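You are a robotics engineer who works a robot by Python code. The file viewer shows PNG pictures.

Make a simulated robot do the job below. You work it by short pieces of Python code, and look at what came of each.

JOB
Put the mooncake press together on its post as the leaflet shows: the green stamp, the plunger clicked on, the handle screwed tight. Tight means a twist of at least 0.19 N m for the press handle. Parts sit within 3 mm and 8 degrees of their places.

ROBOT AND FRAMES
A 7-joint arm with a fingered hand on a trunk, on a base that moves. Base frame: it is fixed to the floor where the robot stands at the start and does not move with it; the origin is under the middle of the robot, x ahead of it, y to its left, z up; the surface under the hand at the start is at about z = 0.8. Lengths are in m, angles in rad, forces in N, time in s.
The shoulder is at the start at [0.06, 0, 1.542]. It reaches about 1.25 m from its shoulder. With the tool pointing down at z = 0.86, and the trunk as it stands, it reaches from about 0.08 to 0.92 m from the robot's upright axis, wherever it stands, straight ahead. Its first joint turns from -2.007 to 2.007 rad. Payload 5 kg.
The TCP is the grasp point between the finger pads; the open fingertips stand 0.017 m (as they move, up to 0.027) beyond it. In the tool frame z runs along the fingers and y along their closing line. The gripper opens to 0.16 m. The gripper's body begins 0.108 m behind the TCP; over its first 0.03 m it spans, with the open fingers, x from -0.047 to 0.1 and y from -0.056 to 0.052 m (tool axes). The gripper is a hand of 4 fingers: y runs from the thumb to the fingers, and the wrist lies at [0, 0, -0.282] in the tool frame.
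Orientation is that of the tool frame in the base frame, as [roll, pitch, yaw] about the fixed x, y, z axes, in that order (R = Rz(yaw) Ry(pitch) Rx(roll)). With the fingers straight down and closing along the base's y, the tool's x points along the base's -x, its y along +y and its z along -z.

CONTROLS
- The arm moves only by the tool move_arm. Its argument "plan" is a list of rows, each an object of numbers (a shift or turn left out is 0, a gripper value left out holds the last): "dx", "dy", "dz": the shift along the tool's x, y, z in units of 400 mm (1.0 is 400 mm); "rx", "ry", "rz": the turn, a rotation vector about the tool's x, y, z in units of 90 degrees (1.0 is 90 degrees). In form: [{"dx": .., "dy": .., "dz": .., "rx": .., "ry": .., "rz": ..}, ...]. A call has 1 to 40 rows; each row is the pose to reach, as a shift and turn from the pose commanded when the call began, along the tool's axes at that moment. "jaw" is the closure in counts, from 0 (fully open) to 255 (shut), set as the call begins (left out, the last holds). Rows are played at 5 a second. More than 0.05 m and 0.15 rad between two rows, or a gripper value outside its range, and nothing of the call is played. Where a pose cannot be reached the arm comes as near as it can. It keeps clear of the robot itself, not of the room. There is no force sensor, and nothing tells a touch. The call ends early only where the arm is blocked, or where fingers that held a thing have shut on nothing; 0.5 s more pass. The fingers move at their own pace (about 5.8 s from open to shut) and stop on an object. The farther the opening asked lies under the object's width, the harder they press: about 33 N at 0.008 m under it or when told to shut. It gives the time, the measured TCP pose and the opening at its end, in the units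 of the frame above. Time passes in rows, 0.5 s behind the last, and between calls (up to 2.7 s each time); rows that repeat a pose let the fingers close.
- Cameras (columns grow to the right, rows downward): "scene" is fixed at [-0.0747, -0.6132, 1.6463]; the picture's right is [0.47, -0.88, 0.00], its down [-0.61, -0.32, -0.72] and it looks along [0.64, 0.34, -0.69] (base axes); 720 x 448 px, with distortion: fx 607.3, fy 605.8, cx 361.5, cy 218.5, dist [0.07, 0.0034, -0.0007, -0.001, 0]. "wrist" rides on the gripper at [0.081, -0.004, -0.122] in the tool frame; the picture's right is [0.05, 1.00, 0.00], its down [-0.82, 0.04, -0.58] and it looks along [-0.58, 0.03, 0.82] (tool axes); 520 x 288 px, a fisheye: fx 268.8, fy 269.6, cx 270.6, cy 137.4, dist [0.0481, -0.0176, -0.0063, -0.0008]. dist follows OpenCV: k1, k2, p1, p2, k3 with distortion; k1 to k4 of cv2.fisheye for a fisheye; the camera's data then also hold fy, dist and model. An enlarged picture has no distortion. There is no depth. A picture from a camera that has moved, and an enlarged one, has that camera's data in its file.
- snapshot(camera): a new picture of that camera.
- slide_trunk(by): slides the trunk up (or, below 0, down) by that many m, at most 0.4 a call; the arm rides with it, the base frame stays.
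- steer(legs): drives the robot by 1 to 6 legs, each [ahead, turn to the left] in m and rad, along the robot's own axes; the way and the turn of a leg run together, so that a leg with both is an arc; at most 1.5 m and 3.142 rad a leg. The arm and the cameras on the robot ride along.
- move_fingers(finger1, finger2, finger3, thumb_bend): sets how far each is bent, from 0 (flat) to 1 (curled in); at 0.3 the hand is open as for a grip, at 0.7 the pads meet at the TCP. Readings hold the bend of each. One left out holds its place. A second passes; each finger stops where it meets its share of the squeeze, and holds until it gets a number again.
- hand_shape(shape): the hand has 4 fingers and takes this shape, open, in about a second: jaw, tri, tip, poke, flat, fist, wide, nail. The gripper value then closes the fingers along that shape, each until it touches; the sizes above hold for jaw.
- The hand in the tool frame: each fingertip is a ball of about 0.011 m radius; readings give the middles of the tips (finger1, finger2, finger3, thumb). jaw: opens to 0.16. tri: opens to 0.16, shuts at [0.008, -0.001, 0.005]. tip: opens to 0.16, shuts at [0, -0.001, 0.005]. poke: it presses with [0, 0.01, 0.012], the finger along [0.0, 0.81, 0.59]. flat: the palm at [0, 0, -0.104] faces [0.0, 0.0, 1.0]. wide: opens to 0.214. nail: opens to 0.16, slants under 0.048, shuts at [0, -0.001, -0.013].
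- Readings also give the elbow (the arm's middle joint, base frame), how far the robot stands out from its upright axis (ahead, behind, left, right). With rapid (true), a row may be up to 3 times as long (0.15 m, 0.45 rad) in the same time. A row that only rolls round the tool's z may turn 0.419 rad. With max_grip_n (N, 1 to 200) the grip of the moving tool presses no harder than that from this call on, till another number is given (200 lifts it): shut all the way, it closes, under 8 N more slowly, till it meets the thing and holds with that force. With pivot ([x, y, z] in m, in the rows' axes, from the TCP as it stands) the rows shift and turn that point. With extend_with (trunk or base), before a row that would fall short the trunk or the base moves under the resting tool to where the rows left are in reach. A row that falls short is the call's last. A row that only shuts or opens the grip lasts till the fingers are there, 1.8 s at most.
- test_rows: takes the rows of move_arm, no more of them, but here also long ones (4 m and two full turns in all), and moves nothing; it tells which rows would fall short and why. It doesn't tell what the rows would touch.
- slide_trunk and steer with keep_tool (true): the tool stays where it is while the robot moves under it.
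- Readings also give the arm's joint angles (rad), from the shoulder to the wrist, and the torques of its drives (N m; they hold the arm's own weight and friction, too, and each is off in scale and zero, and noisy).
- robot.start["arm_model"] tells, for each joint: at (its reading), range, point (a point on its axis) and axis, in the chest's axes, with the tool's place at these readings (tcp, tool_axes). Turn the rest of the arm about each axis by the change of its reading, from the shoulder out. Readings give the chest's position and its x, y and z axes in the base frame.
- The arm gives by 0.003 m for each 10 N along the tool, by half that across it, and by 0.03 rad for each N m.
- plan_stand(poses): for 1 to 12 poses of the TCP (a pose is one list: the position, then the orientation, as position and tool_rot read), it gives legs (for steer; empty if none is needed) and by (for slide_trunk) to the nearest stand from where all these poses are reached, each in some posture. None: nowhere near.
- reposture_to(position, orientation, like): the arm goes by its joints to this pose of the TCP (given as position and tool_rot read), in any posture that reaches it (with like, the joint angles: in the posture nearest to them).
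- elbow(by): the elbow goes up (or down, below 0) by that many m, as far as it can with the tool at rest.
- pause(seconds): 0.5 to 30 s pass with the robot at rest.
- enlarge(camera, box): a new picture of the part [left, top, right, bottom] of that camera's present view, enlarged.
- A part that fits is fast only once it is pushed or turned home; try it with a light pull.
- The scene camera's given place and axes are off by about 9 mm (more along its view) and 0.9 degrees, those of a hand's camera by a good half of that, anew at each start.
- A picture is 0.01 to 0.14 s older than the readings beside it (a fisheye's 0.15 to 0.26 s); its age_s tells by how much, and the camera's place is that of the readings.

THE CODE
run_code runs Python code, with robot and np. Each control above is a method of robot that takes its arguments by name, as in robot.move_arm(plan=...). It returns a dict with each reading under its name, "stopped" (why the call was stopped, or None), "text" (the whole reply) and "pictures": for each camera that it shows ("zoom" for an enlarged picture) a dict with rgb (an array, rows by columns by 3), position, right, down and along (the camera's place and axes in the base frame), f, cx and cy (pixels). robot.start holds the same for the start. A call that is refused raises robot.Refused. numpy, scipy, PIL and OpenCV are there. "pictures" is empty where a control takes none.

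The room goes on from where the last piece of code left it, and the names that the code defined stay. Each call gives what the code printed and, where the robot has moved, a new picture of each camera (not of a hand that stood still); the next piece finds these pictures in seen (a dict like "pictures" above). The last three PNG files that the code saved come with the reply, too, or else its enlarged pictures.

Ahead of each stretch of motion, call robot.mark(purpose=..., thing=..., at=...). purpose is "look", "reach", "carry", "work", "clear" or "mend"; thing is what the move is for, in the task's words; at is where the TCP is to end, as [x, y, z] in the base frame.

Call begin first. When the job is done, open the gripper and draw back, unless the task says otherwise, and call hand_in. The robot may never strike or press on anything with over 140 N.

Request:
begin()

```text
The code runs in /workdir/runs/start0.
time: 0.0
position: [0.3049, -0.6693, 1.1007]
tool_rot: [-3.141, 0.002, 3.141]
grip_width: 0.1598
shape: jaw
bend: [0.3, 0.3, 0.3, 0.3]
fingertips: [[0.0298, 0.09, 0.0068], [0.0006, 0.09, 0.0065], [-0.0304, 0.0898, 0.0073], [-0.0007, -0.0915, 0.0042]]
joint angles: [1.644, 1.148, 0.62, 1.606, 2.197, -0.712, 1.018]
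joint torques: [-2.03, -43.32, 8.69, -6.44, -0.2, 0.27, -0.39]
elbow: [0.0518, -0.4698, 1.7121]
trunk travel left (down, up): [-0.897, 0.093]
robot x, y, heading: [-0.0019, 0.0005, 0.001]
stands out: [0.374, 0.31, 0.35, 0.777]
chest position: [-0.0001, 0.0002, 1.5425]
chest axes: [[1.0, 0.0, 0.0], [0.0, 1.0, 0.0003], [0.0, -0.0003, 1.0]]
at 0 s; pictures: scene, wrist
```

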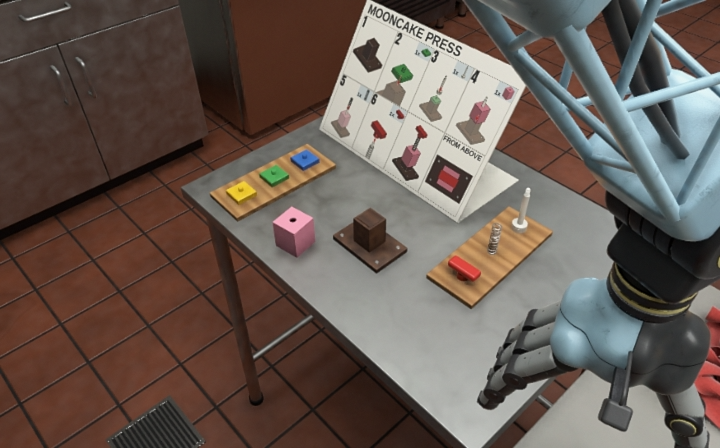

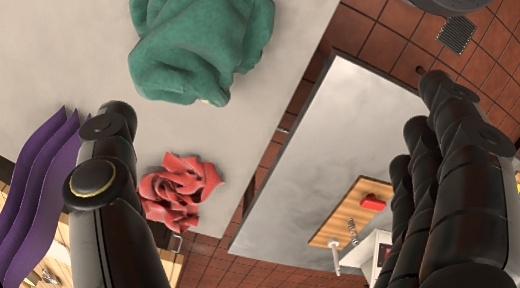

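```python
from PIL import Image
import cv2
print({k:(v if k not in('pictures','text') else None) for k,v in robot.start.items()})
def zoom(box,name,cam='scene'):
    r=robot.enlarge(camera=cam,box=box)
    p=r['pictures']['zoom']
    Image.fromarray(p['rgb']).save(name)
    return p
p=zoom([310,0,540,225],'a.png'); print(p['rgb'].shape,{k:v for k,v in p.items() if k!='rgb'})
p=zoom([345,10,465,120],'b.png')
p=zoom([410,45,530,155],'c.png')
```

```text
{'stopped': None, 'text': None, 'time': 0.0, 'position': [0.3049, -0.6693, 1.1007], 'tool_rot': [-3.141, 0.002, 3.141], 'grip_width': 0.1598, 'shape': 'jaw', 'bend': [0.3, 0.3, 0.3, 0.3], 'fingertips': [[0.0298, 0.09, 0.0068], [0.0006, 0.09, 0.0065], [-0.0304, 0.0898, 0.0073], [-0.0007, -0.0915, 0.0042]], 'joint angles': [1.644, 1.148, 0.62, 1.606, 2.197, -0.712, 1.018], 'joint torques': [-2.03, -43.32, 8.69, -6.44, -0.2, 0.27, -0.39], 'elbow': [0.0518, -0.4698, 1.7121], 'trunk travel left (down, up)': [-0.897, 0.093], 'robot x, y, heading': [-0.0019, 0.0005, 0.001], 'stands out': [0.374, 0.31, 0.35, 0.777], 'chest position': [-0.0001, 0.0002, 1.5425], 'chest axes': [[1.0, 0.0, 0.0], [0.0, 1.0, 0.0003], [0.0, -0.0003, 1.0]], 'pictures': None, 'arm_model': {'at': [1.64427, 1.1486, 0.61907, 1.60518, 2.19824, -0.71279, 1.01683], 'range': [[-1.95477, 1.95477], [-0.31416, 2.70526], [-2.56563, 2.56563], [0.03491, 2.56563], [-2.86234, 2.86234], [-2.00713, 2.00713], [-3.00197, 3.00197]], 'point': [[0.06, 0.0004, -0.0999], [0.06, 0.0004, 0.0001], [0.05, -0.1358, 0.0615], [0.0505, -0.4699, 0.1727], [0.1304, -0.5605, 0.0777], [0.3047, -0.6683, -0.1593], [0.3047, -0.6684, -0.2293]], 'axis': [[0.0, -0.0003, -1.0], [0.9973, -0.0734, 0.0], [-0.067, -0.9096, 0.41], [0.8297, 0.1775, 0.5293], [0.5562, -0.3442, -0.7565], [-0.5258, -0.8506, 0.0004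], [-0.0001, -0.0004, -1.0]], 'slides': [False, False, False, False, False, False, False], 'tcp': [0.3047, -0.6684, -0.441], 'tool_axes': [[-1.0, -0.0003, 0.0001], [-0.0003, 1.0, -0.0004], [-0.0001, -0.0004, -1.0]]}}
(450, 720, 3) {'position': array([-0.0747, -0.6132,  1.6463]), 'right': array([ 0.4659, -0.8848,  0.    ]), 'down': array([-0.6096, -0.321 , -0.7248]), 'along': array([ 0.6413,  0.3377, -0.689 ]), 'f': 1223.8, 'cx': 232.9, 'cy': 436.8, 'age_s': 0.054}
at 0 s; pictures: a.png, b.png, c.png
```

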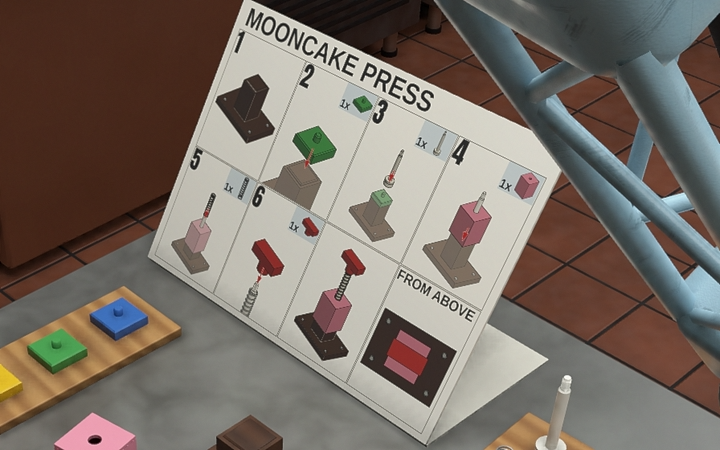

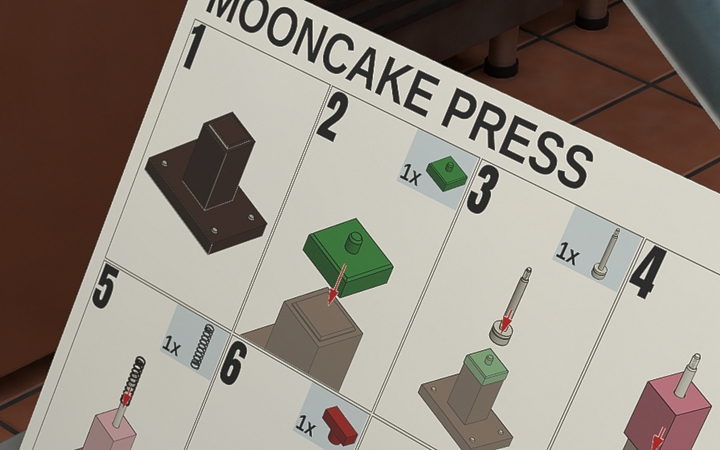

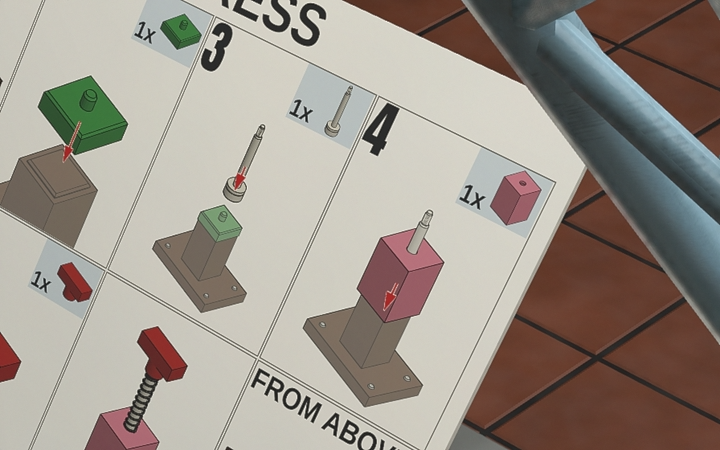

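```python
p=zoom([320,70,420,165],'a.png')
p=zoom([380,105,490,205],'b.png')
p=zoom([200,130,350,225],'c.png')
```

```text
at 0 s; pictures: a.png, b.png, c.png
```

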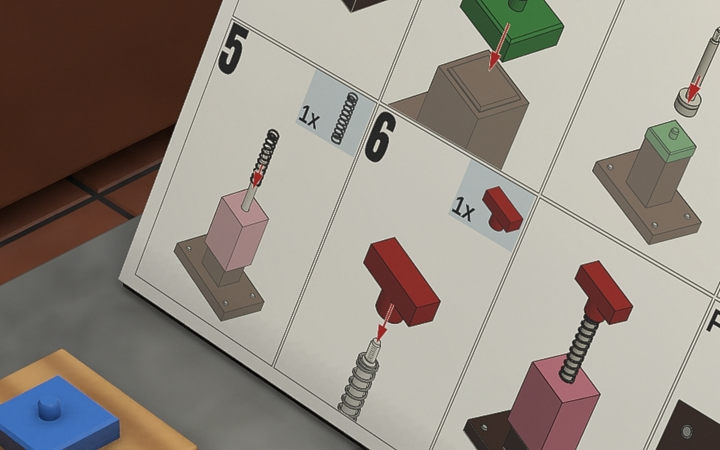

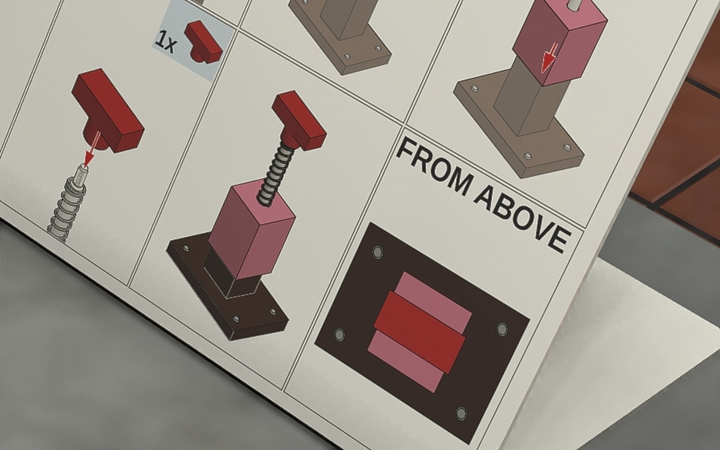

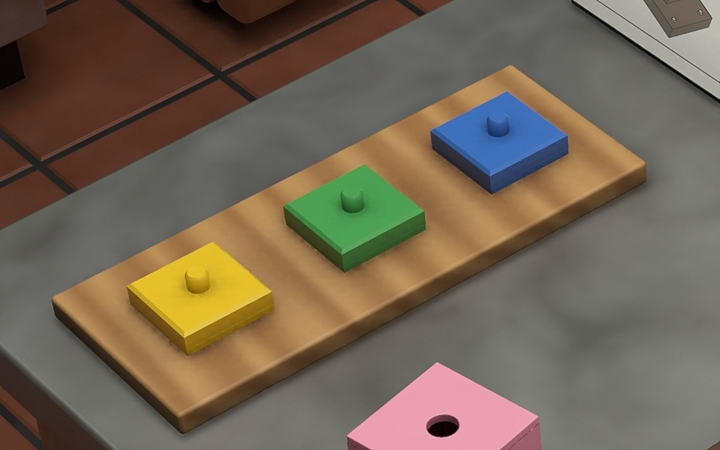

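```python
Z={}
Z['post']=zoom([315,195,435,275],'a.png')
Z['hous']=zoom([240,190,360,265],'b.png')
Z['tray']=zoom([415,180,575,310],'c.png')
for k,p in Z.items(): print(k,{k:v for k,v in p.items() if k!='rgb'})
```

```text
post {'position': array([-0.0747, -0.6132,  1.6463]), 'right': array([ 0.4659, -0.8848,  0.    ]), 'down': array([-0.6096, -0.321 , -0.7248]), 'along': array([ 0.6413,  0.3377, -0.689 ]), 'f': 3407.1, 'cx': 284.1, 'cy': 132.1, 'age_s': 0.054}
hous {'position': array([-0.0747, -0.6132,  1.6463]), 'right': array([ 0.4659, -0.8848,  0.    ]), 'down': array([-0.6096, -0.321 , -0.7248]), 'along': array([ 0.6413,  0.3377, -0.689 ]), 'f': 3633.9, 'cx': 726.7, 'cy': 170.9, 'age_s': 0.054}
tray {'position': array([-0.0747, -0.6132,  1.6463]), 'right': array([ 0.4659, -0.8848,  0.    ]), 'down': array([-0.6096, -0.321 , -0.7248]), 'along': array([ 0.6413,  0.3377, -0.689 ]), 'f': 2100.1, 'cx': -98.9, 'cy': 133.4, 'age_s': 0.054}
at 0 s; pictures: a.png, b.png, c.png
```

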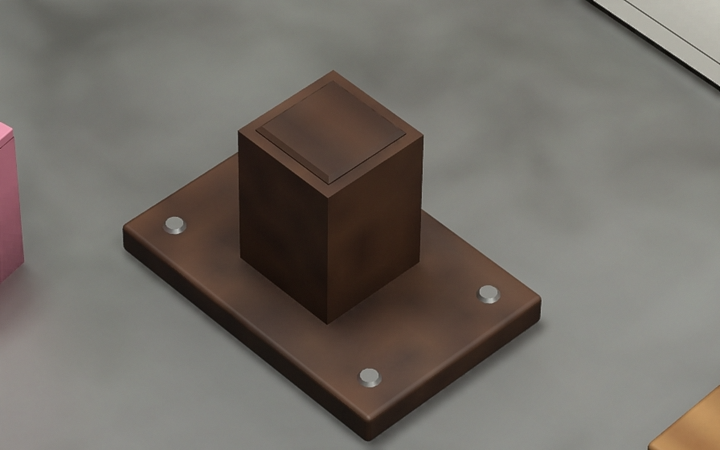

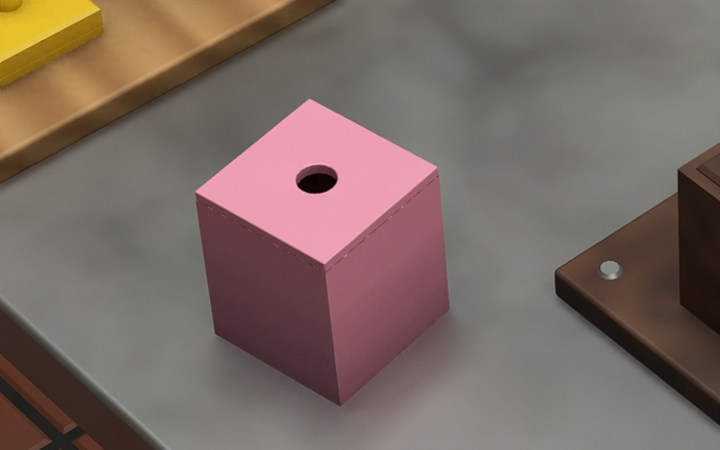

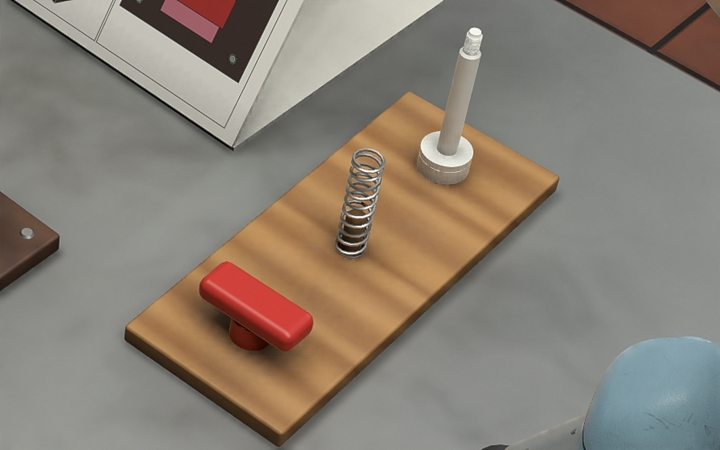

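```python
Z['pl']=zoom([475,180,571,240],'a.png')
Z['sp']=zoom([430,218,540,286],'b.png')
Z['w0']=zoom([290,165,430,288],'c.png','wrist')
Z['st']=zoom([215,140,335,215],'d.png')
import os; os.remove('d.png')
for k,p in Z.items(): print(k,{k:v for k,v in p.items() if k!='rgb'})
for k,p in robot.start['pictures'].items(): print(k,{k:v for k,v in p.items() if k!='rgb'})
```

```text
post {'position': array([-0.0747, -0.6132,  1.6463]), 'right': array([ 0.4659, -0.8848,  0.    ]), 'down': array([-0.6096, -0.321 , -0.7248]), 'along': array([ 0.6413,  0.3377, -0.689 ]), 'f': 3407.1, 'cx': 284.1, 'cy': 132.1, 'age_s': 0.054}
hous {'position': array([-0.0747, -0.6132,  1.6463]), 'right': array([ 0.4659, -0.8848,  0.    ]), 'down': array([-0.6096, -0.321 , -0.7248]), 'along': array([ 0.6413,  0.3377, -0.689 ]), 'f': 3633.9, 'cx': 726.7, 'cy': 170.9, 'age_s': 0.054}
tray {'position': array([-0.0747, -0.6132,  1.6463]), 'right': array([ 0.4659, -0.8848,  0.    ]), 'down': array([-0.6096, -0.321 , -0.7248]), 'along': array([ 0.6413,  0.3377, -0.689 ]), 'f': 2100.1, 'cx': -98.9, 'cy': 133.4, 'age_s': 0.054}
pl {'position': array([-0.0747, -0.6132,  1.6463]), 'right': array([ 0.4659, -0.8848,  0.    ]), 'down': array([-0.6096, -0.321 , -0.7248]), 'along': array([ 0.6413,  0.3377, -0.689 ]), 'f': 4553.6, 'cx': -844.2, 'cy': 288.6, 'age_s': 0.054}
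sp {'position': array([-0.0747, -0.6132,  1.6463]), 'right': array([ 0.4659, -0.8848,  0.    ]), 'down': array([-0.6096, -0.321 , -0.7248]), 'along': array([ 0.6413,  0.3377, -0.689 ]), 'f': 4004.4, 'cx': -451.1, 'cy': 3.8, 'age_s': 0.054}
w0 {'position': array([ 0.2239, -0.6737,  1.226 ]), 'right': array([-5.050e-02,  9.988e-01,  5.000e-04]), 'down': array([0.8156, 0.0409, 0.5771]), 'along': array([ 0.5763,  0.0296, -0.8166]), 'f': 772.7, 'cx': -56.1, 'cy': -51.2, 'age_s': 0.202}
st {'position': array([-0.0747, -0.6132,  1.6463]), 'right': array([ 0.4659, -0.8848,  0.    ]), 'down': array([-0.6096, -0.321 , -0.7248]), 'along': array([ 0.6413,  0.3377, -0.689 ]), 'f': 3637.9, 'cx': 875.8, 'cy': 470.6, 'age_s': 0.054}
scene {'position': array([-0.0747, -0.6132,  1.6463]), 'right': array([ 0.4659, -0.8848,  0.    ]), 'down': array([-0.6096, -0.321 , -0.7248]), 'along': array([ 0.6413,  0.3377, -0.689 ]), 'f': 607.3, 'cx': 361.5, 'cy': 218.5, 'fy': 605.8, 'dist': array([ 0.07  ,  0.0034, -0.0007, -0.001 ,  0.    ]), 'model': 'radial', 'age_s': 0.054}
wrist {'position': array([ 0.2239, -0.6737,  1.226 ]), 'right': array([-5.050e-02,  9.988e-01,  5.000e-04]), 'down': array([0.8156, 0.0409, 0.5771]), 'along': array([ 0.5763,  0.0296, -0.8166]), 'f': 268.8, 'cx': 270.6, 'cy': 137.4, 'fy': 269.6, 'dist': array([ 0.0481, -0.0176, -0.0063, -0.0008]), 'model': 'fisheye', 'age_s': 0.202}
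at 0 s; pictures: a.png, b.png, c.png
```

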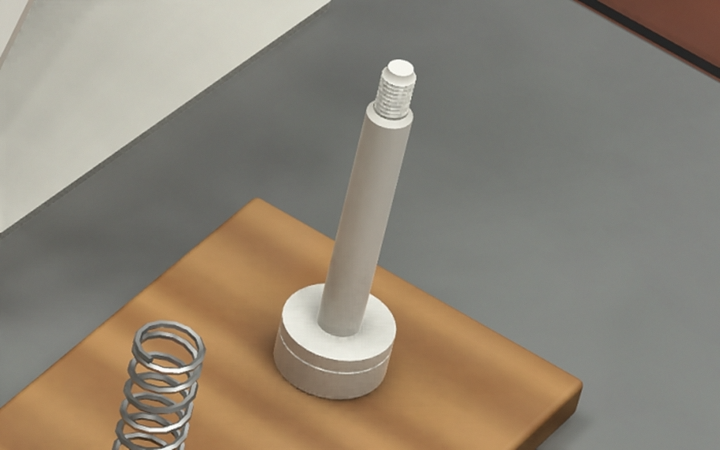

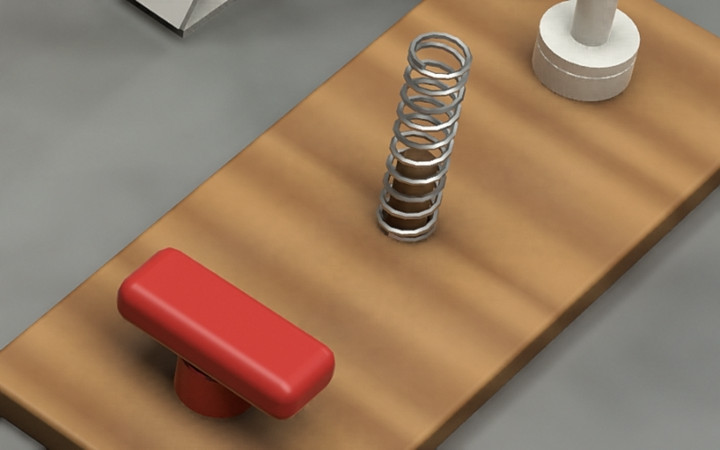

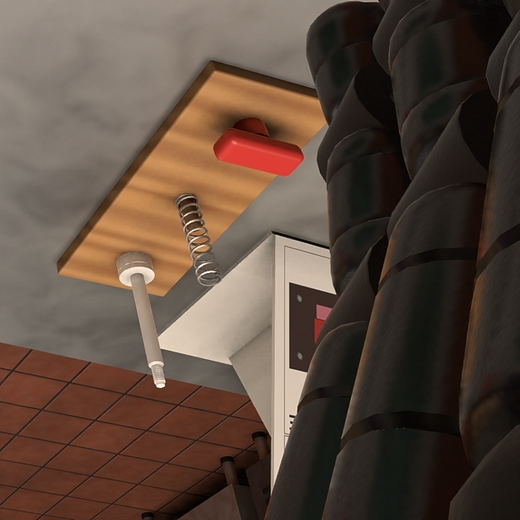

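```python
from scipy.spatial.transform import Rotation as Rot
from scipy.optimize import least_squares
np.set_printoptions(precision=4,suppress=True,linewidth=150)
def ray(p,uv):
    u,v=uv
    if 'model' in p:
        K=np.array([[p['f'],0,p['cx']],[0,p['fy'],p['cy']],[0,0,1]])
        a=np.array([[[u,v]]],float)
        x,y=(cv2.fisheye.undistortPoints(a,K,np.array(p['dist'])) if p['model']=='fisheye' else cv2.undistortPoints(a,K,np.array(p['dist'])))[0,0]
    else: x,y=(u-p['cx'])/p['f'],(v-p['cy'])/p['f']
    d=x*np.array(p['right'])+y*np.array(p['down'])+np.array(p['along'])
    return np.array(p['position']),d/np.linalg.norm(d)
def onz(p,uv,z):
    o,d=ray(p,uv); return o+d*(z-o[2])/d[2]
def tri(*obs):
    A=np.zeros((3,3));b=np.zeros(3);rs=[ray(*o) for o in obs]
    for o,d in rs:
        M=np.eye(3)-np.outer(d,d);A+=M;b+=M@o
    X=np.linalg.solve(A,b)
    return X,[round(float(np.linalg.norm(np.cross(X-o,d))),4) for o,d in rs]
def proj(p,X):
    d=np.array(X)-p['position'];z=d@p['along']
    return np.stack([p['cx']+p['f']*(d@p['right'])/z,p['cy']+p['f']*(d@p['down'])/z],-1)
print('pl top',tri((Z['pl'],(400,67)),(Z['w0'],(161,385))))
print('sp top',tri((Z['sp'],(440,55)),(Z['w0'],(209,277))))
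print('c1',tri((Z['tray'],(281,434)),(Z['w0'],(214,68))))
print('c2',tri((Z['pl'],(582,383)),(Z['w0'],(58,273))))
print('leaf',tri((Z['sp'],(182,35)),(Z['w0'],(273,232))))
print('handle top',tri((Z['sp'],(228,321)),(Z['w0'],(259,157))))
for z in (0.78,0.8,0.82):
    print(z,'post base',[onz(Z['post'],uv,z) for uv in [(123,247),(369,443),(541,316)]])
    print('hous',[onz(Z['hous'],uv,z) for uv in [(215,334),(341,406),(450,309)]])
```

```text
pl top (array([ 0.7518, -0.4996,  0.9712]), [0.0022, 0.0022])
sp top (array([ 0.6769, -0.4761,  0.9376]), [0.003, 0.003])
c1 (array([ 0.5555, -0.4847,  0.8689]), [0.0034, 0.0034])
c2 (array([ 0.7683, -0.556 ,  0.8815]), [0.0018, 0.0018])
leaf (array([ 0.7241, -0.3956,  0.8686]), [0.003, 0.003])
handle top (array([ 0.6026, -0.4519,  0.899 ]), [0.0037, 0.0037])
0.78 post base [array([ 0.6523, -0.1655,  0.78  ]), array([ 0.6105, -0.2847,  0.78  ]), array([ 0.691 , -0.3114,  0.78  ])]
hous [array([ 0.5837, -0.0755,  0.78  ]), array([ 0.5756, -0.1295,  0.78  ]), array([ 0.6297, -0.1382,  0.78  ])]
0.8 post base [array([ 0.6355, -0.1758,  0.8   ]), array([ 0.5947, -0.2923,  0.8   ]), array([ 0.6733, -0.3184,  0.8   ])]
hous [array([ 0.5685, -0.0879,  0.8   ]), array([ 0.5606, -0.1407,  0.8   ]), array([ 0.6135, -0.1492,  0.8   ])]
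0.82 post base [array([ 0.6187, -0.1862,  0.82  ]), array([ 0.5789, -0.2999,  0.82  ]), array([ 0.6556, -0.3253,  0.82  ])]
hous [array([ 0.5533, -0.1003,  0.82  ]), array([ 0.5456, -0.1519,  0.82  ]), array([ 0.5972, -0.1601,  0.82  ])]
at 0 s; pictures: none, as the robot has not moved
```

```python
Z['st']=zoom([215,140,335,215],'a.png')
zt=0.862
def height(p,uv,xy):
    o,d=ray(p,uv); t=((np.array(xy[:2])-o[:2])@d[:2])/(d[:2]@d[:2]); return (o+t*d)[2]
def sq(p,uvs,z):
    P=np.array([onz(p,uv,z) for uv in uvs]); e=np.roll(P,-1,0)-P
    print(' c',P.mean(0),'len',np.linalg.norm(e,axis=1),'ang',np.degrees(np.arctan2(e[:,1],e[:,0])))
    return P
b=onz(Z['post'],(369,443),zt); zb=height(Z['post'],(369,421),b); print('base top',zb)
b=onz(Z['post'],(327,324),zb); zp=height(Z['post'],(329,198),b); print('post top',zp)
sq(Z['post'],[(238,131),(329,198),(424,135),(333,70)],zp)
sq(Z['post'],[(257,129),(330,181),(405,132),(333,80)],zp+0.0015)
b=onz(Z['hous'],(341,406),zt); zh=height(Z['hous'],(325,265),b); print('hous top',zh)
sq(Z['hous'],[(195,193),(325,265),(438,168),(310,99)],zh)
print('hole',np.linalg.norm(onz(Z['hous'],(296,179),zh)-onz(Z['hous'],(338,179),zh)))
b=onz(Z['tray'],(280,447),zt); zbd=height(Z['tray'],(281,433),b); print('board',zbd)
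sq(Z['tray'],[(125,327),(281,434),(559,177),(410,92)],zbd)
print('leaflet',onz(robot.start['pictures']['scene'],(320,129),zt),onz(robot.start['pictures']['scene'],(458,222),zt))
print('table',[onz(robot.start['pictures']['scene'],uv,zt) for uv in [(182,187),(470,445),(560,372)]])
```

```text
base top 0.8720571119924106
post top 0.9272037255668611
 c [ 0.601  -0.2736  0.9272] len [0.0402 0.0402 0.0403 0.0404] ang [-108.842   -19.1566   70.8663  161.0257]
 c [ 0.6007 -0.2738  0.9287] len [0.0317 0.0315 0.032  0.0323] ang [-108.0421  -19.4389   70.6379  161.0525]
hous top 0.9205334801182158
 c [ 0.5422 -0.1545  0.9205] len [0.0494 0.0496 0.0495 0.05  ] ang [-98.5976  -8.8925  80.926  171.1859]
hole 0.012145698829752527
board 0.8721863654321372
 c [ 0.6764 -0.4743  0.8722] len [0.0942 0.2387 0.0936 0.2395] ang [-106.5333  -16.9014   72.9713  162.9464]
leaflet [ 0.8675 -0.0133  0.862 ] [ 0.7305 -0.3921  0.862 ]
table [array([0.5705, 0.1257, 0.862 ]), array([ 0.3335, -0.562 ,  0.862 ]), array([ 0.501 , -0.6394,  0.862 ])]
at 0 s; pictures: a.png
```

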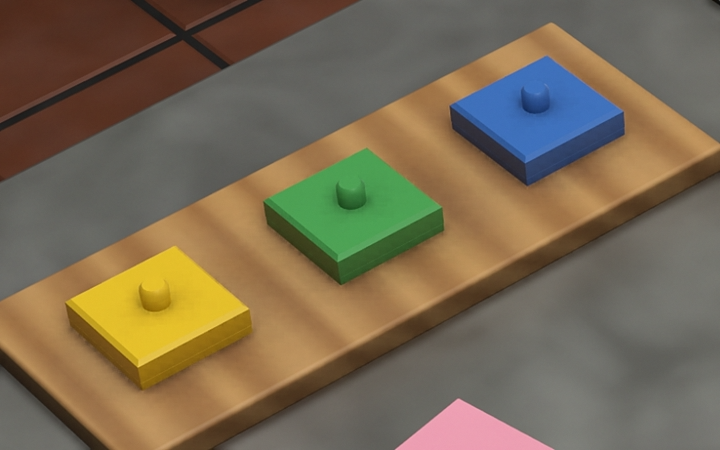

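```python
b=onz(Z['st'],(341,284),zbd); zs=height(Z['st'],(340,263),b); print('stamp side top',zs)
sq(Z['st'],[(264,203),(340,263),(443,209),(368,150)],zs)
print('bottom',[onz(Z['st'],uv,zbd) for uv in [(267,223),(341,284),(444,228)]])
sq(Z['st'],[(66,303),(139,368),(250,310),(176,248)],zs)
sq(Z['st'],[(450,107),(526,164),(624,113),(548,57)],zs)
# plunger
b=onz(Z['pl'],(331,360),zbd); print('pl',b,'foot top',height(Z['pl'],(339,322),b),'shoulder',height(Z['pl'],(390,113),b),'top',height(Z['pl'],(400,67),b))
d=np.linalg.norm(b-Z['pl']['position'])*0+ (b-Z['pl']['position'])@Z['pl']['along']
print('foot d',115*d/4553.6,'shaft',46*(d-0.03)/4553.6,'thread',36*(d-.06)/4553.6)
b=onz(Z['sp'],(407,219),zbd); print('sp',b,height(Z['sp'],(440,55),b)); d=(b-Z['pl']['position'])@Z['pl']['along']; print(64*(d-.04)/4004.4)
b=onz(Z['sp'],(214,388),zbd); zz=height(Z['sp'],(228,321),b);print('h',b,zz)
sq(Z['sp'],[(114,291),(287,408),(340,354),(168,243)],zz-0.002)
def Rd(yaw): return Rot.from_euler('z',yaw,degrees=True)*Rot.from_matrix(np.diag([-1.,1,-1]))
def pose(p,yaw): return list(p)+list(Rd(yaw).as_euler('xyz'))
print(robot.plan_stand(poses=[pose([0.69,-0.03,0.89],-19),pose([0.755,-0.50,0.89],-19),pose([0.755,-0.50,1.05],-19),pose([0.6,-0.27,1.15],-19)])['text'])
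```

```text
stamp side top 0.8810665768123614
 c [ 0.6696 -0.0262  0.8811] len [0.0418 0.0415 0.0419 0.0422] ang [-109.3978  -20.6853   69.6235  159.3923]
bottom [array([0.6572, 0.0011, 0.8722]), array([ 0.6427, -0.0381,  0.8722]), array([ 0.6825, -0.0524,  0.8722])]
 c [0.5978 0.001  0.8811] len [0.0419 0.042  0.0416 0.0417] ang [-110.3188  -20.789    70.0348  158.7832]
 c [ 0.7417 -0.0528  0.8811] len [0.0418 0.0419 0.0421 0.0423] ang [-110.0259  -20.8943   69.3914  159.4396]
pl [ 0.7565 -0.4979  0.8722] foot top 0.8848935963409605 shoulder 0.9518204153997716 top 0.9657260092974307
foot d 0.027914775807872556 shaft 0.01086285340115324 thread 0.008264188548905834
sp [ 0.6786 -0.4741  0.8722] 0.9328608081816301
0.016357094832632358
h [ 0.599  -0.45    0.8722] 0.8978205213396052
 c [ 0.6001 -0.4499  0.8958] len [0.0547 0.0235 0.054  0.0227] ang [-107.4221  -13.6296   73.4109  164.6679]
legs: [[0.0, -0.785], [0.1061, 0.0], [0.0, 0.785]]
by: -0.2
at 0 s; pictures: scene, wrist
```

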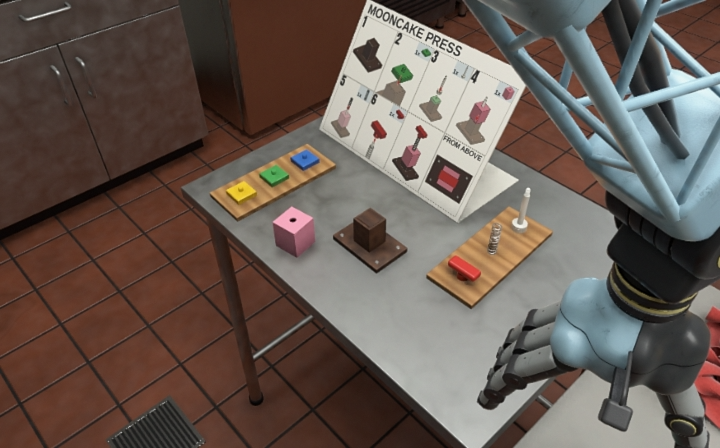

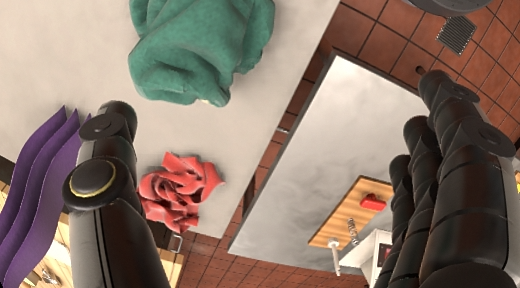

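```python
from scipy.spatial.transform import Slerp
CP=np.array([0.3048,-0.6688,1.1011]); CR=Rd(0)
def row(p,R,cp=None,cr=None):
    cp=CP if cp is None else cp; cr=CR if cr is None else cr
    d=cr.inv().apply(np.array(p)-cp)/0.4; r=(cr.inv()*R).as_rotvec()/(np.pi/2)
    return dict(dx=float(d[0]),dy=float(d[1]),dz=float(d[2]),rx=float(r[0]),ry=float(r[1]),rz=float(r[2]))
def test(ws):
    print(robot.test_rows(plan=[row(p,Rd(y) if np.isscalar(y) else y) for p,y in ws])['text'])
test([([0.56,-0.3,1.06],-19),([0.67,-0.026,0.98],-20),([0.67,-0.026,0.89],-20),([0.6,-0.27,1.0],-19),([0.757,-0.5,1.02],-19),([0.757,-0.5,0.9],-19),([0.757,-0.5,1.05],-19),([0.6,-0.27,1.15],-19)])
AM=robot.start['arm_model']
def fk(q,chest=np.array([0,0,1.5425])):
    R=np.eye(3);t=np.zeros(3);pts=[];axs=[]
    for i in range(7):
        p=R@np.array(AM['point'][i])+t;a=R@np.array(AM['axis'][i]);a/=np.linalg.norm(a)
        pts.append(p+chest);axs.append(a)
        Q=Rot.from_rotvec(a*(q[i]-AM['at'][i])).as_matrix()
        R=Q@R;t=Q@(t-p)+p
    return R@np.array(AM['tcp'])+t+chest,R@np.array(AM['tool_axes']).T,np.array(pts),np.array(axs)
P=np.array(AM['point']);print(np.linalg.norm(P[3]-P[1]),np.linalg.norm(P[5]-P[3]))
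```

```text
every row is in reach
fingertips at the last pose, as now bent (base frame): [[0.601, -0.175, 1.143], [0.629, -0.185, 1.143], [0.657, -0.194, 1.143], [0.57, -0.357, 1.146]]
0.5010619722150145 0.4628219960200682
at 0 s; pictures: scene, wrist
```

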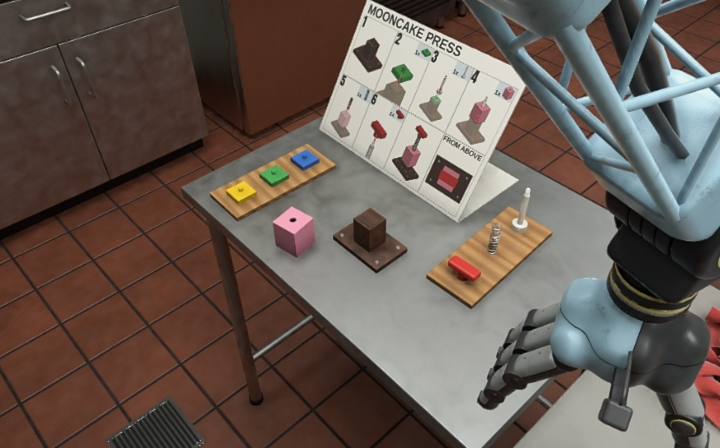

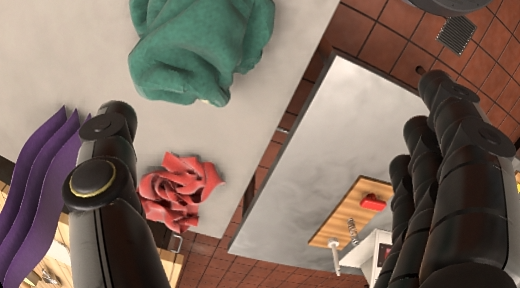

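```python
from scipy.interpolate import PchipInterpolator
LOG=[]
def J(w): return int(round(255*(1-w/0.16)))
def path(ws,v=0.04,w=0.13,minrows=2):
    ps=[CP]+[np.array(p,float) for p,_ in ws]; Rs=[CR]+[Rd(y) if np.isscalar(y) else y for _,y in ws]
    s=[0]
    for i in range(1,len(ps)): s.append(s[-1]+max(np.linalg.norm(ps[i]-ps[i-1])/v,(Rs[i-1].inv()*Rs[i]).magnitude()/w,1e-3))
    f=PchipInterpolator(s,np.array(ps)); g=Slerp(s,Rot.concatenate(Rs))
    n=max(minrows,int(np.ceil(s[-1]+1.5)))
    while True:
        k=np.arange(n)+0.5; sp=np.minimum(1,np.minimum(k,n-k)/2.0); u=np.minimum(np.cumsum(sp)/sp.sum()*s[-1],s[-1])
        out=[(f(t),g(t)) for t in u]; al=[(CP,CR)]+out
        if all(np.linalg.norm(a[0]-b[0])<0.049 and (a[1].inv()*b[1]).magnitude()<max(0.148,w*1.02) for a,b in zip(al,al[1:])): return out
        n+=1
def show(r):
    R=Rot.from_euler('xyz',r['tool_rot'])
    print('t',r['time'],'stop',r['stopped'],'pos',r['position'],'err mm',(np.array(r['position'])-CP)*1000,'rot err deg',np.degrees((R*CR.inv()).as_rotvec()).round(2),'w',r['grip_width'])
    print('  tips',r['fingertips'],'bend',r['bend']); print('  q',r['joint angles'],'tau',r['joint torques'],'chest',r['chest position'])
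def play(poses,quiet=False,**kw):
    global CP,CR,last
    r=robot.move_arm(plan=[row(p,R) for p,R in poses],**kw)
    CP,CR=np.array(poses[-1][0],float),poses[-1][1]; last=r; LOG.append((CP.copy(),CR,{k:v for k,v in r.items() if k!='pictures'}))
    if not quiet: show(r)
    if r['stopped']: print(r['text'])
    return r
def go(ws,v=0.04,w=0.13,minrows=2,**kw): return play(path(ws,v,w,minrows),**kw)
# keep start pictures of the fingertips for calibration
W={}
def wtiles(tag,r):
    s=robot.snapshot(camera='wrist'); W[tag]=dict(read={k:v for k,v in r.items() if k!='pictures'},full=s['pictures']['wrist'],tiles=[])
    for x in range(0,520-129,65):
        for y in (0,52,105,158):
            W[tag]['tiles'].append(robot.enlarge(camera='wrist',box=[x,y,x+130,y+130])['pictures']['zoom'])
wtiles('w0',robot.start)
Z['fing0']=zoom([455,350,575,425],'a.png')
robot.mark(purpose='reach',thing='green stamp',at=[0.67,-0.026,0.897])
r=robot.hand_shape(shape='tip'); show(r)
r=go([([0.525,-0.265,1.03],-19)],jaw=J(0.06))
print(r['text'])
wtiles('w1',r)
Z['w1']=zoom([170,40,390,260],'b.png','wrist')
```

```text
t 0.9 stop None pos [0.3049, -0.6694, 1.1007] err mm [ 0.1 -0.6 -0.4] rot err deg [-0.03 -0.11 -0.03] w 0.1598
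  tips [[0.03, 0.1226, -0.0138], [0.0006, 0.09, 0.0065], [-0.0301, 0.1225, -0.0144], [-0.0005, -0.0933, 0.0046]] bend [0.04, 0.3, 0.04, 0.25]
  q [1.644, 1.148, 0.62, 1.606, 2.199, -0.712, 1.018] tau [-2.4, -44.16, 10.36, -6.7, -0.06, 0.15, -0.39] chest [-0.0001, 0.0002, 1.5425]
t 4.1 stop None pos [0.5248, -0.2643, 1.0283] err mm [-0.2  0.7 -1.7] rot err deg [-0.1  -0.02  0.  ] w 0.0611
  tips [[0.0301, 0.1227, -0.0131], [-0.0006, 0.0399, 0.0062], [-0.0301, 0.1228, -0.013], [0.0, -0.0429, 0.0041]] bend [0.02, 0.55, 0.02, 0.54]
  q [0.667, 1.033, 0.168, 2.026, 2.096, -0.169, 2.36] tau [-1.76, -39.18, 3.17, -2.37, -0.07, 0.21, -0.4] chest [-0.0002, 0.0003, 1.5425]
time: 4.1
position: [0.5248, -0.2643, 1.0283]
tool_rot: [-3.14, 0.001, 2.81]
grip_width: 0.0611
shape: tip
bend: [0.02, 0.55, 0.02, 0.54]
fingertips: [[0.0301, 0.1227, -0.0131], [-0.0006, 0.0399, 0.0062], [-0.0301, 0.1228, -0.013], [0.0, -0.0429, 0.0041]]
joint angles: [0.667, 1.033, 0.168, 2.026, 2.096, -0.169, 2.36]
joint torques: [-1.76, -39.18, 3.17, -2.37, -0.07, 0.21, -0.4]
elbow: [0.4182, -0.2723, 1.7604]
joints allow a turn about the tool's z of: [1.222, -5.585]
trunk travel left (down, up): [-0.897, 0.093]
robot x, y, heading: [-0.0019, 0.0005, 0.001]
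stands out: [0.608, 0.31, 0.35, 0.357]
chest position: [-0.0002, 0.0003, 1.5425]
chest axes: [[1.0, -0.0001, 0.0001], [0.0001, 1.0, 0.0002], [-0.0001, -0.0002, 1.0]]
at 4 s; pictures: scene, wrist, a.png, b.png
```

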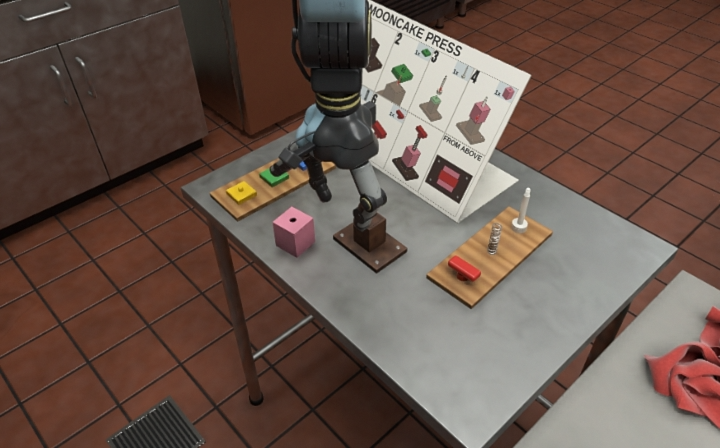

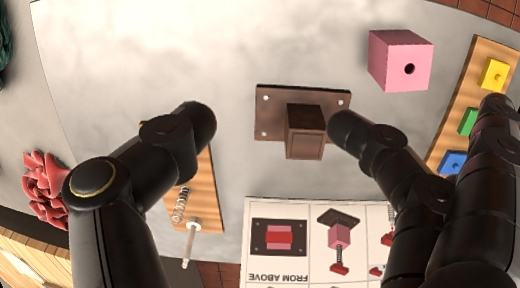

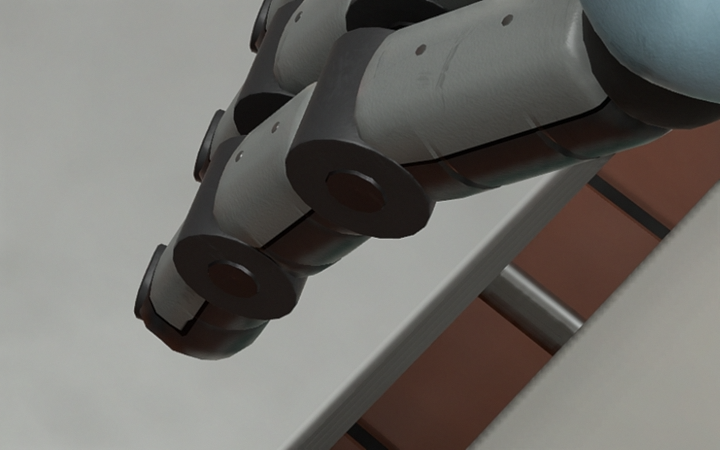

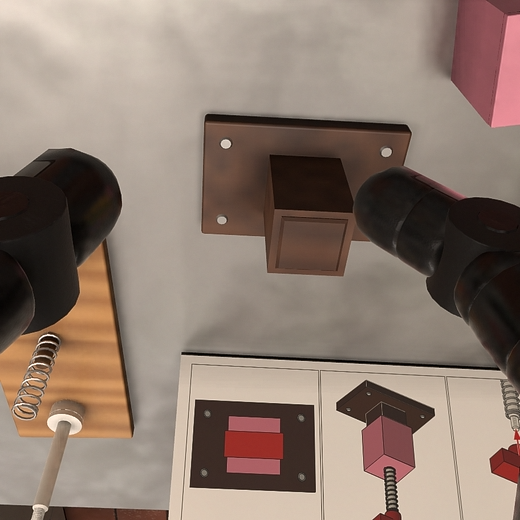

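```python
def projfull(p,X):
    d=np.array(X,float).reshape(-1,3)-p['position']; c=np.stack([d@p['right'],d@p['down'],d@p['along']],-1)
    K=np.array([[p['f'],0,p['cx']],[0,p['fy'],p['cy']],[0,0,1]])
    if p['model']=='fisheye': return cv2.fisheye.projectPoints(c.reshape(-1,1,3),np.zeros(3),np.zeros(3),K,np.array(p['dist']))[0].reshape(-1,2)
    return cv2.projectPoints(c,np.zeros(3),np.zeros(3),K,np.array(p['dist']))[0].reshape(-1,2)
def zat(cam,X,size,key,name=None):
    p=robot.snapshot(camera=cam)['pictures'][cam]; u,v=projfull(p,X)[0]; H,Wd=p['rgb'].shape[:2]
    w,h=(size,size) if cam=='wrist' else (size,size*0.625)
    l=int(np.clip(u-w/2,0,Wd-w)); t=int(np.clip(v-h/2,0,H-h))
    z=robot.enlarge(camera=cam,box=[l,t,int(l+w),int(t+h)])['pictures']['zoom']; z['cam']=cam; z['read']={k:v for k,v in last.items() if k!='pictures'}
    Z[key]=z
    if name: Image.fromarray(z['rgb']).save(name)
    return z
zat('wrist',[0.595,-0.272,0.895],110,'w1post','a.png')
zat('wrist',[0.542,-0.155,0.895],90,'w1hous','b.png')
zat('wrist',[0.735,-0.49,0.915],100,'w1pl','c.png')
```

```text
at 4 s; pictures: a.png, b.png, c.png
```

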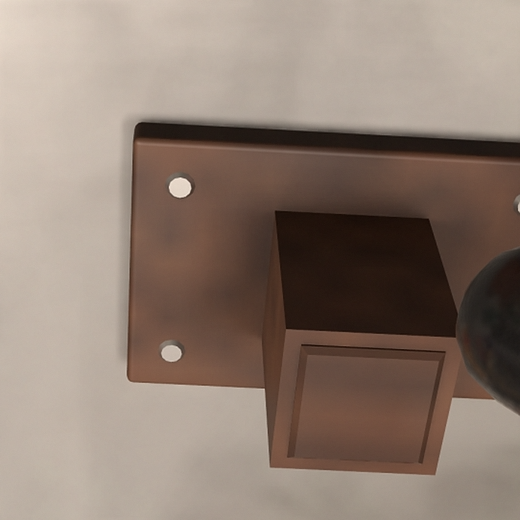

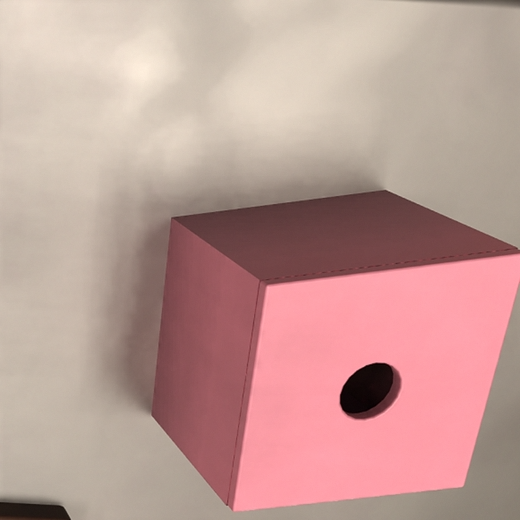

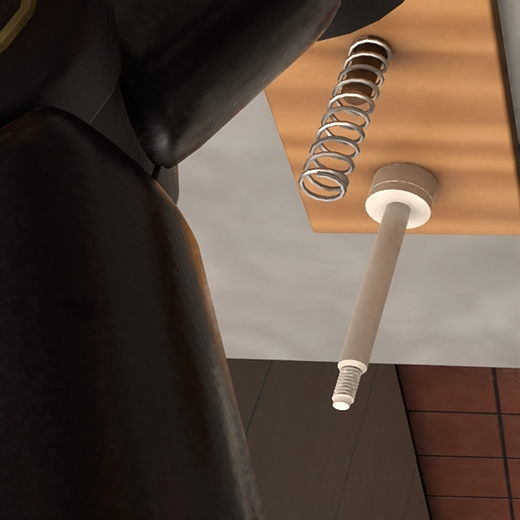

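```python
for k in ['post','hous','tray','pl','sp','st','fing0']: Z[k]['cam']='scene'
Z['w0']['cam']='wrist';Z['w0']['read']=W['w0']['read'];Z['w1']['cam']='wrist';Z['w1']['read']=W['w1']['read']
OB=[]
def add(k,**d):
    for n,uv in d.items(): OB.append((k,n,uv))
add('post',pNL=(238,131),pNR=(329,198),pFR=(424,135),pFL=(333,70),pbNR=(327,324),pbNL=(240,258),sNL=(174,224),sNR=(370,376),sFR=(489,292.5))
add('w1post',pNR=(286,330),pNL=(458,337),pFL=(436,475),pFR=(270,467),pbNR=(275,211),pbNL=(429,219),sNR=(179.5,187.5),sFR=(171,353))
add('w1',sNL=(386.5,152.5))
add('hous',hNR=(325,265),hFR=(438,168),hFL=(310,99),hole=(317,179),hbNL=(215,334),hbNR=(341,406),hbFR=(450,309))
add('w1hous',hNR=(265,286),hFR=(233,511),hFL=(464,487),hole=(371,391),hbNR=(171,217),hbNL=(386,190),hbFR=(152,414))
add('pl',plt=(400,67),c2=(582,383));add('w0',plt=(161,385),spt=(209,277),c2=(58,273),c1=(214,68));add('w1pl',plt=(341.5,406),spt=(324,185),c2=(314,232));add('sp',spt=(440,55));add('tray',c1=(281,434))
TIPOB=[]  # (key, finger index, outline pixels)
def corr(p,cal,dv=None):
    q=dict(p)
    if p['cam']=='scene':
        Q=Rot.from_rotvec(cal[3:6]); q['position']=p['position']+cal[0:3]
    else:
        T=Rot.from_euler('xyz',p['read']['tool_rot'])
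        Q=Rot.from_rotvec(T.apply(cal[9:12])); q['position']=p['position']+T.apply(cal[6:9])
        if dv is not None:
            D=Rot.from_rotvec(dv[3:]); c=np.array(p['read']['position']); q['position']=c+dv[:3]+D.apply(q['position']-c); Q=D*Q
    for a in('right','down','along'): q[a]=Q.apply(np.array(p[a]))
    return q
def tipw(rd,i): return np.array(rd['position'])+Rot.from_euler('xyz',rd['tool_rot']).apply(rd['fingertips'][i])
LEVEL=[['pNL','pNR','pFR','pFL'],['hNR','hFR','hFL','hole'],['hbNL','hbNR','hbFR'],['sNL','sNR','sFR'],['c1','c2']]
VERT=[('pNR','pbNR'),('pNL','pbNL'),('hNR','hbNR'),('hFR','hbFR')]
def BA(verbose=True):
    global CAL,PT,DV,RT
    names=sorted({n for _,n,_ in OB}); views=sorted({Z[k]['read']['time'] for k,_,_ in OB if Z[k]['cam']=='wrist'})
    X0=[tri(*[(Z[k],uv) for k,m,uv in OB if m==n])[0] for n in names]
    x0=np.r_[np.zeros(12+6*len(views)),np.ravel(X0),0.011,0.011]
    def un(x): return x[:12],dict(zip(views,x[12:12+6*len(views)].reshape(-1,6))),dict(zip(names,x[12+6*len(views):-2].reshape(-1,3)))
    def res(x):
        cal,dv,pt=un(x); r=[]
        cams={k:corr(Z[k],cal,dv.get(Z[k]['read']['time']) if Z[k]['cam']=='wrist' else None) for k in {o[0] for o in OB}}
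        for k,n,uv in OB: r+=list((proj(cams[k],pt[n])-uv)/1.2)
        for k,i,uvs in TIPOB:
            c=corr(Z[k],cal); X=tipw(Z[k]['read'],i)
            for uv in uvs:
                o,d=ray(c,uv); r.append((np.linalg.norm(np.cross(X-o,d))-x[-2+(i==3)])/0.0008)
        r+=list(cal/np.repeat([0.007,0.011,0.004,0.007],3))
        for d in dv.values(): r+=list(d/np.repeat([0.0004,0.0015],3))
        for g in LEVEL:
            g=[n for n in g if n in pt]; m=np.mean([pt[n][2] for n in g]); r+=[(pt[n][2]-m)/0.0003 for n in g]
        for a,b in VERT: r+=list((pt[a]-pt[b])[:2]/0.0003)
        r+=list((x[-2:]-0.011)/0.001)
        return np.array(r)
    s=least_squares(res,x0,x_scale=0.001,loss='soft_l1',f_scale=2)
    CAL,DV,PT=un(s.x); RT=s.x[-2:]; sd=np.sqrt(np.diag(np.linalg.inv(s.jac.T@s.jac)))
    print('cal',CAL,'\nsd ',sd[:12],'RT',RT); e=s.fun[:2*len(OB)].reshape(-1,2)*1.2
    print('rms px',np.sqrt((e**2).mean()),[(o[0],o[1],ee.round(1)) for o,ee in zip(OB,e) if np.abs(ee).max()>2.5])
    print('dv',{k:(v*1000).round(1) for k,v in DV.items()})
    if verbose:
        for n,d in zip(names,sd[12+6*len(views):-2].reshape(-1,3)): print(n,PT[n],d)
def C(k): return corr(Z[k],CAL,DV.get(Z[k]['read']['time']) if Z[k]['cam']=='wrist' else None)
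BA()
def draw(k,pts=(),balls=(),polys=(),name='a.png',raw=False):
    c=corr(Z[k],CAL) if raw else C(k); im=np.ascontiguousarray(Z[k]['rgb']).copy()
    def pl(P,col): cv2.polylines(im,[np.round(proj(c,np.array(P))*16).astype(np.int32)],True,col,1,cv2.LINE_AA,4)
    for X in pts: cv2.drawMarker(im,tuple(int(round(a)) for a in proj(c,X)),(0,255,255),cv2.MARKER_CROSS,9,1)
    for X,r in balls:
        d=X-c['position'];d/=np.linalg.norm(d);a=np.cross(d,[0,0,1.]);a/=np.linalg.norm(a);b=np.cross(d,a)
        pl([X+r*(np.cos(t)*a+np.sin(t)*b) for t in np.linspace(0,6.283,40)],(0,255,0))
    for P in polys: pl(P,(0,255,255))
    Image.fromarray(im).save(name)
zat('wrist',tipw(last,1),90,'w1f'); zat('wrist',tipw(last,3),90,'w1t'); zat('scene',last['position'],130,'s1f')
for k,n in(('w1f','a.png'),('w1t','b.png'),('s1f','c.png')): draw(k,balls=[(tipw(last,i),0.011) for i in (1,3)],name=n,raw=True)
```

```text
cal [-0.0025 -0.004   0.0142  0.0038 -0.0032  0.0029 -0.0021  0.001   0.0036  0.0037 -0.0043  0.0019] 
sd  [0.0049 0.0049 0.0061 0.0037 0.0047 0.0039 0.0035 0.0034 0.0043 0.0035 0.0034 0.0037] RT [0.011 0.011]
rms px 0.5414506003322429 [('w1post', 'pNL', array([ 3.3, -0.1]))]
dv {0.0: array([ 0. ,  0. , -0. ,  0.3,  0.2, -0.1]), 4.1: array([-0. , -0. , -0. , -0.6, -0.3,  0. ])}
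c1 [ 0.5772 -0.4779  0.8528] [0.0031 0.0037 0.0051]
c2 [ 0.8172 -0.5495  0.8529] [0.003  0.0038 0.0051]
hFL [ 0.6013 -0.1091  0.9028] [0.0036 0.0038 0.0049]
hFR [ 0.593  -0.1606  0.9028] [0.0036 0.0036 0.0049]
hNR [ 0.5418 -0.1528  0.9027] [0.0036 0.0037 0.0049]
hbFR [ 0.5931 -0.1607  0.8413] [0.0036 0.0036 0.0051]
hbNL [ 0.5498 -0.1012  0.8412] [0.0037 0.0038 0.0051]
hbNR [ 0.5417 -0.1528  0.8413] [0.0036 0.0037 0.0051]
hole [ 0.5716 -0.1307  0.9028] [0.0036 0.0037 0.0049]
pFL [ 0.6589 -0.2434  0.9111] [0.0034 0.0035 0.0048]
pFR [ 0.6449 -0.2834  0.9111] [0.0033 0.0034 0.0048]
pNL [ 0.6183 -0.2305  0.9112] [0.0034 0.0035 0.0048]
pNR [ 0.6052 -0.2696  0.9111] [0.0033 0.0035 0.0048]
pbNL [ 0.6183 -0.2301  0.8539] [0.0034 0.0035 0.005 ]
pbNR [ 0.6052 -0.2695  0.8533] [0.0033 0.0035 0.005 ]
plt [ 0.7939 -0.4905  0.9521] [0.0029 0.0036 0.0048]
sFR [ 0.6421 -0.3103  0.8539] [0.0033 0.0035 0.0049]
sNL [ 0.6218 -0.203   0.8539] [0.0034 0.0036 0.0049]
sNR [ 0.5908 -0.2924  0.8539] [0.0033 0.0035 0.0049]
spt [ 0.7127 -0.466   0.9174] [0.003  0.0035 0.0048]
at 4 s; pictures: a.png, b.png, c.png
```

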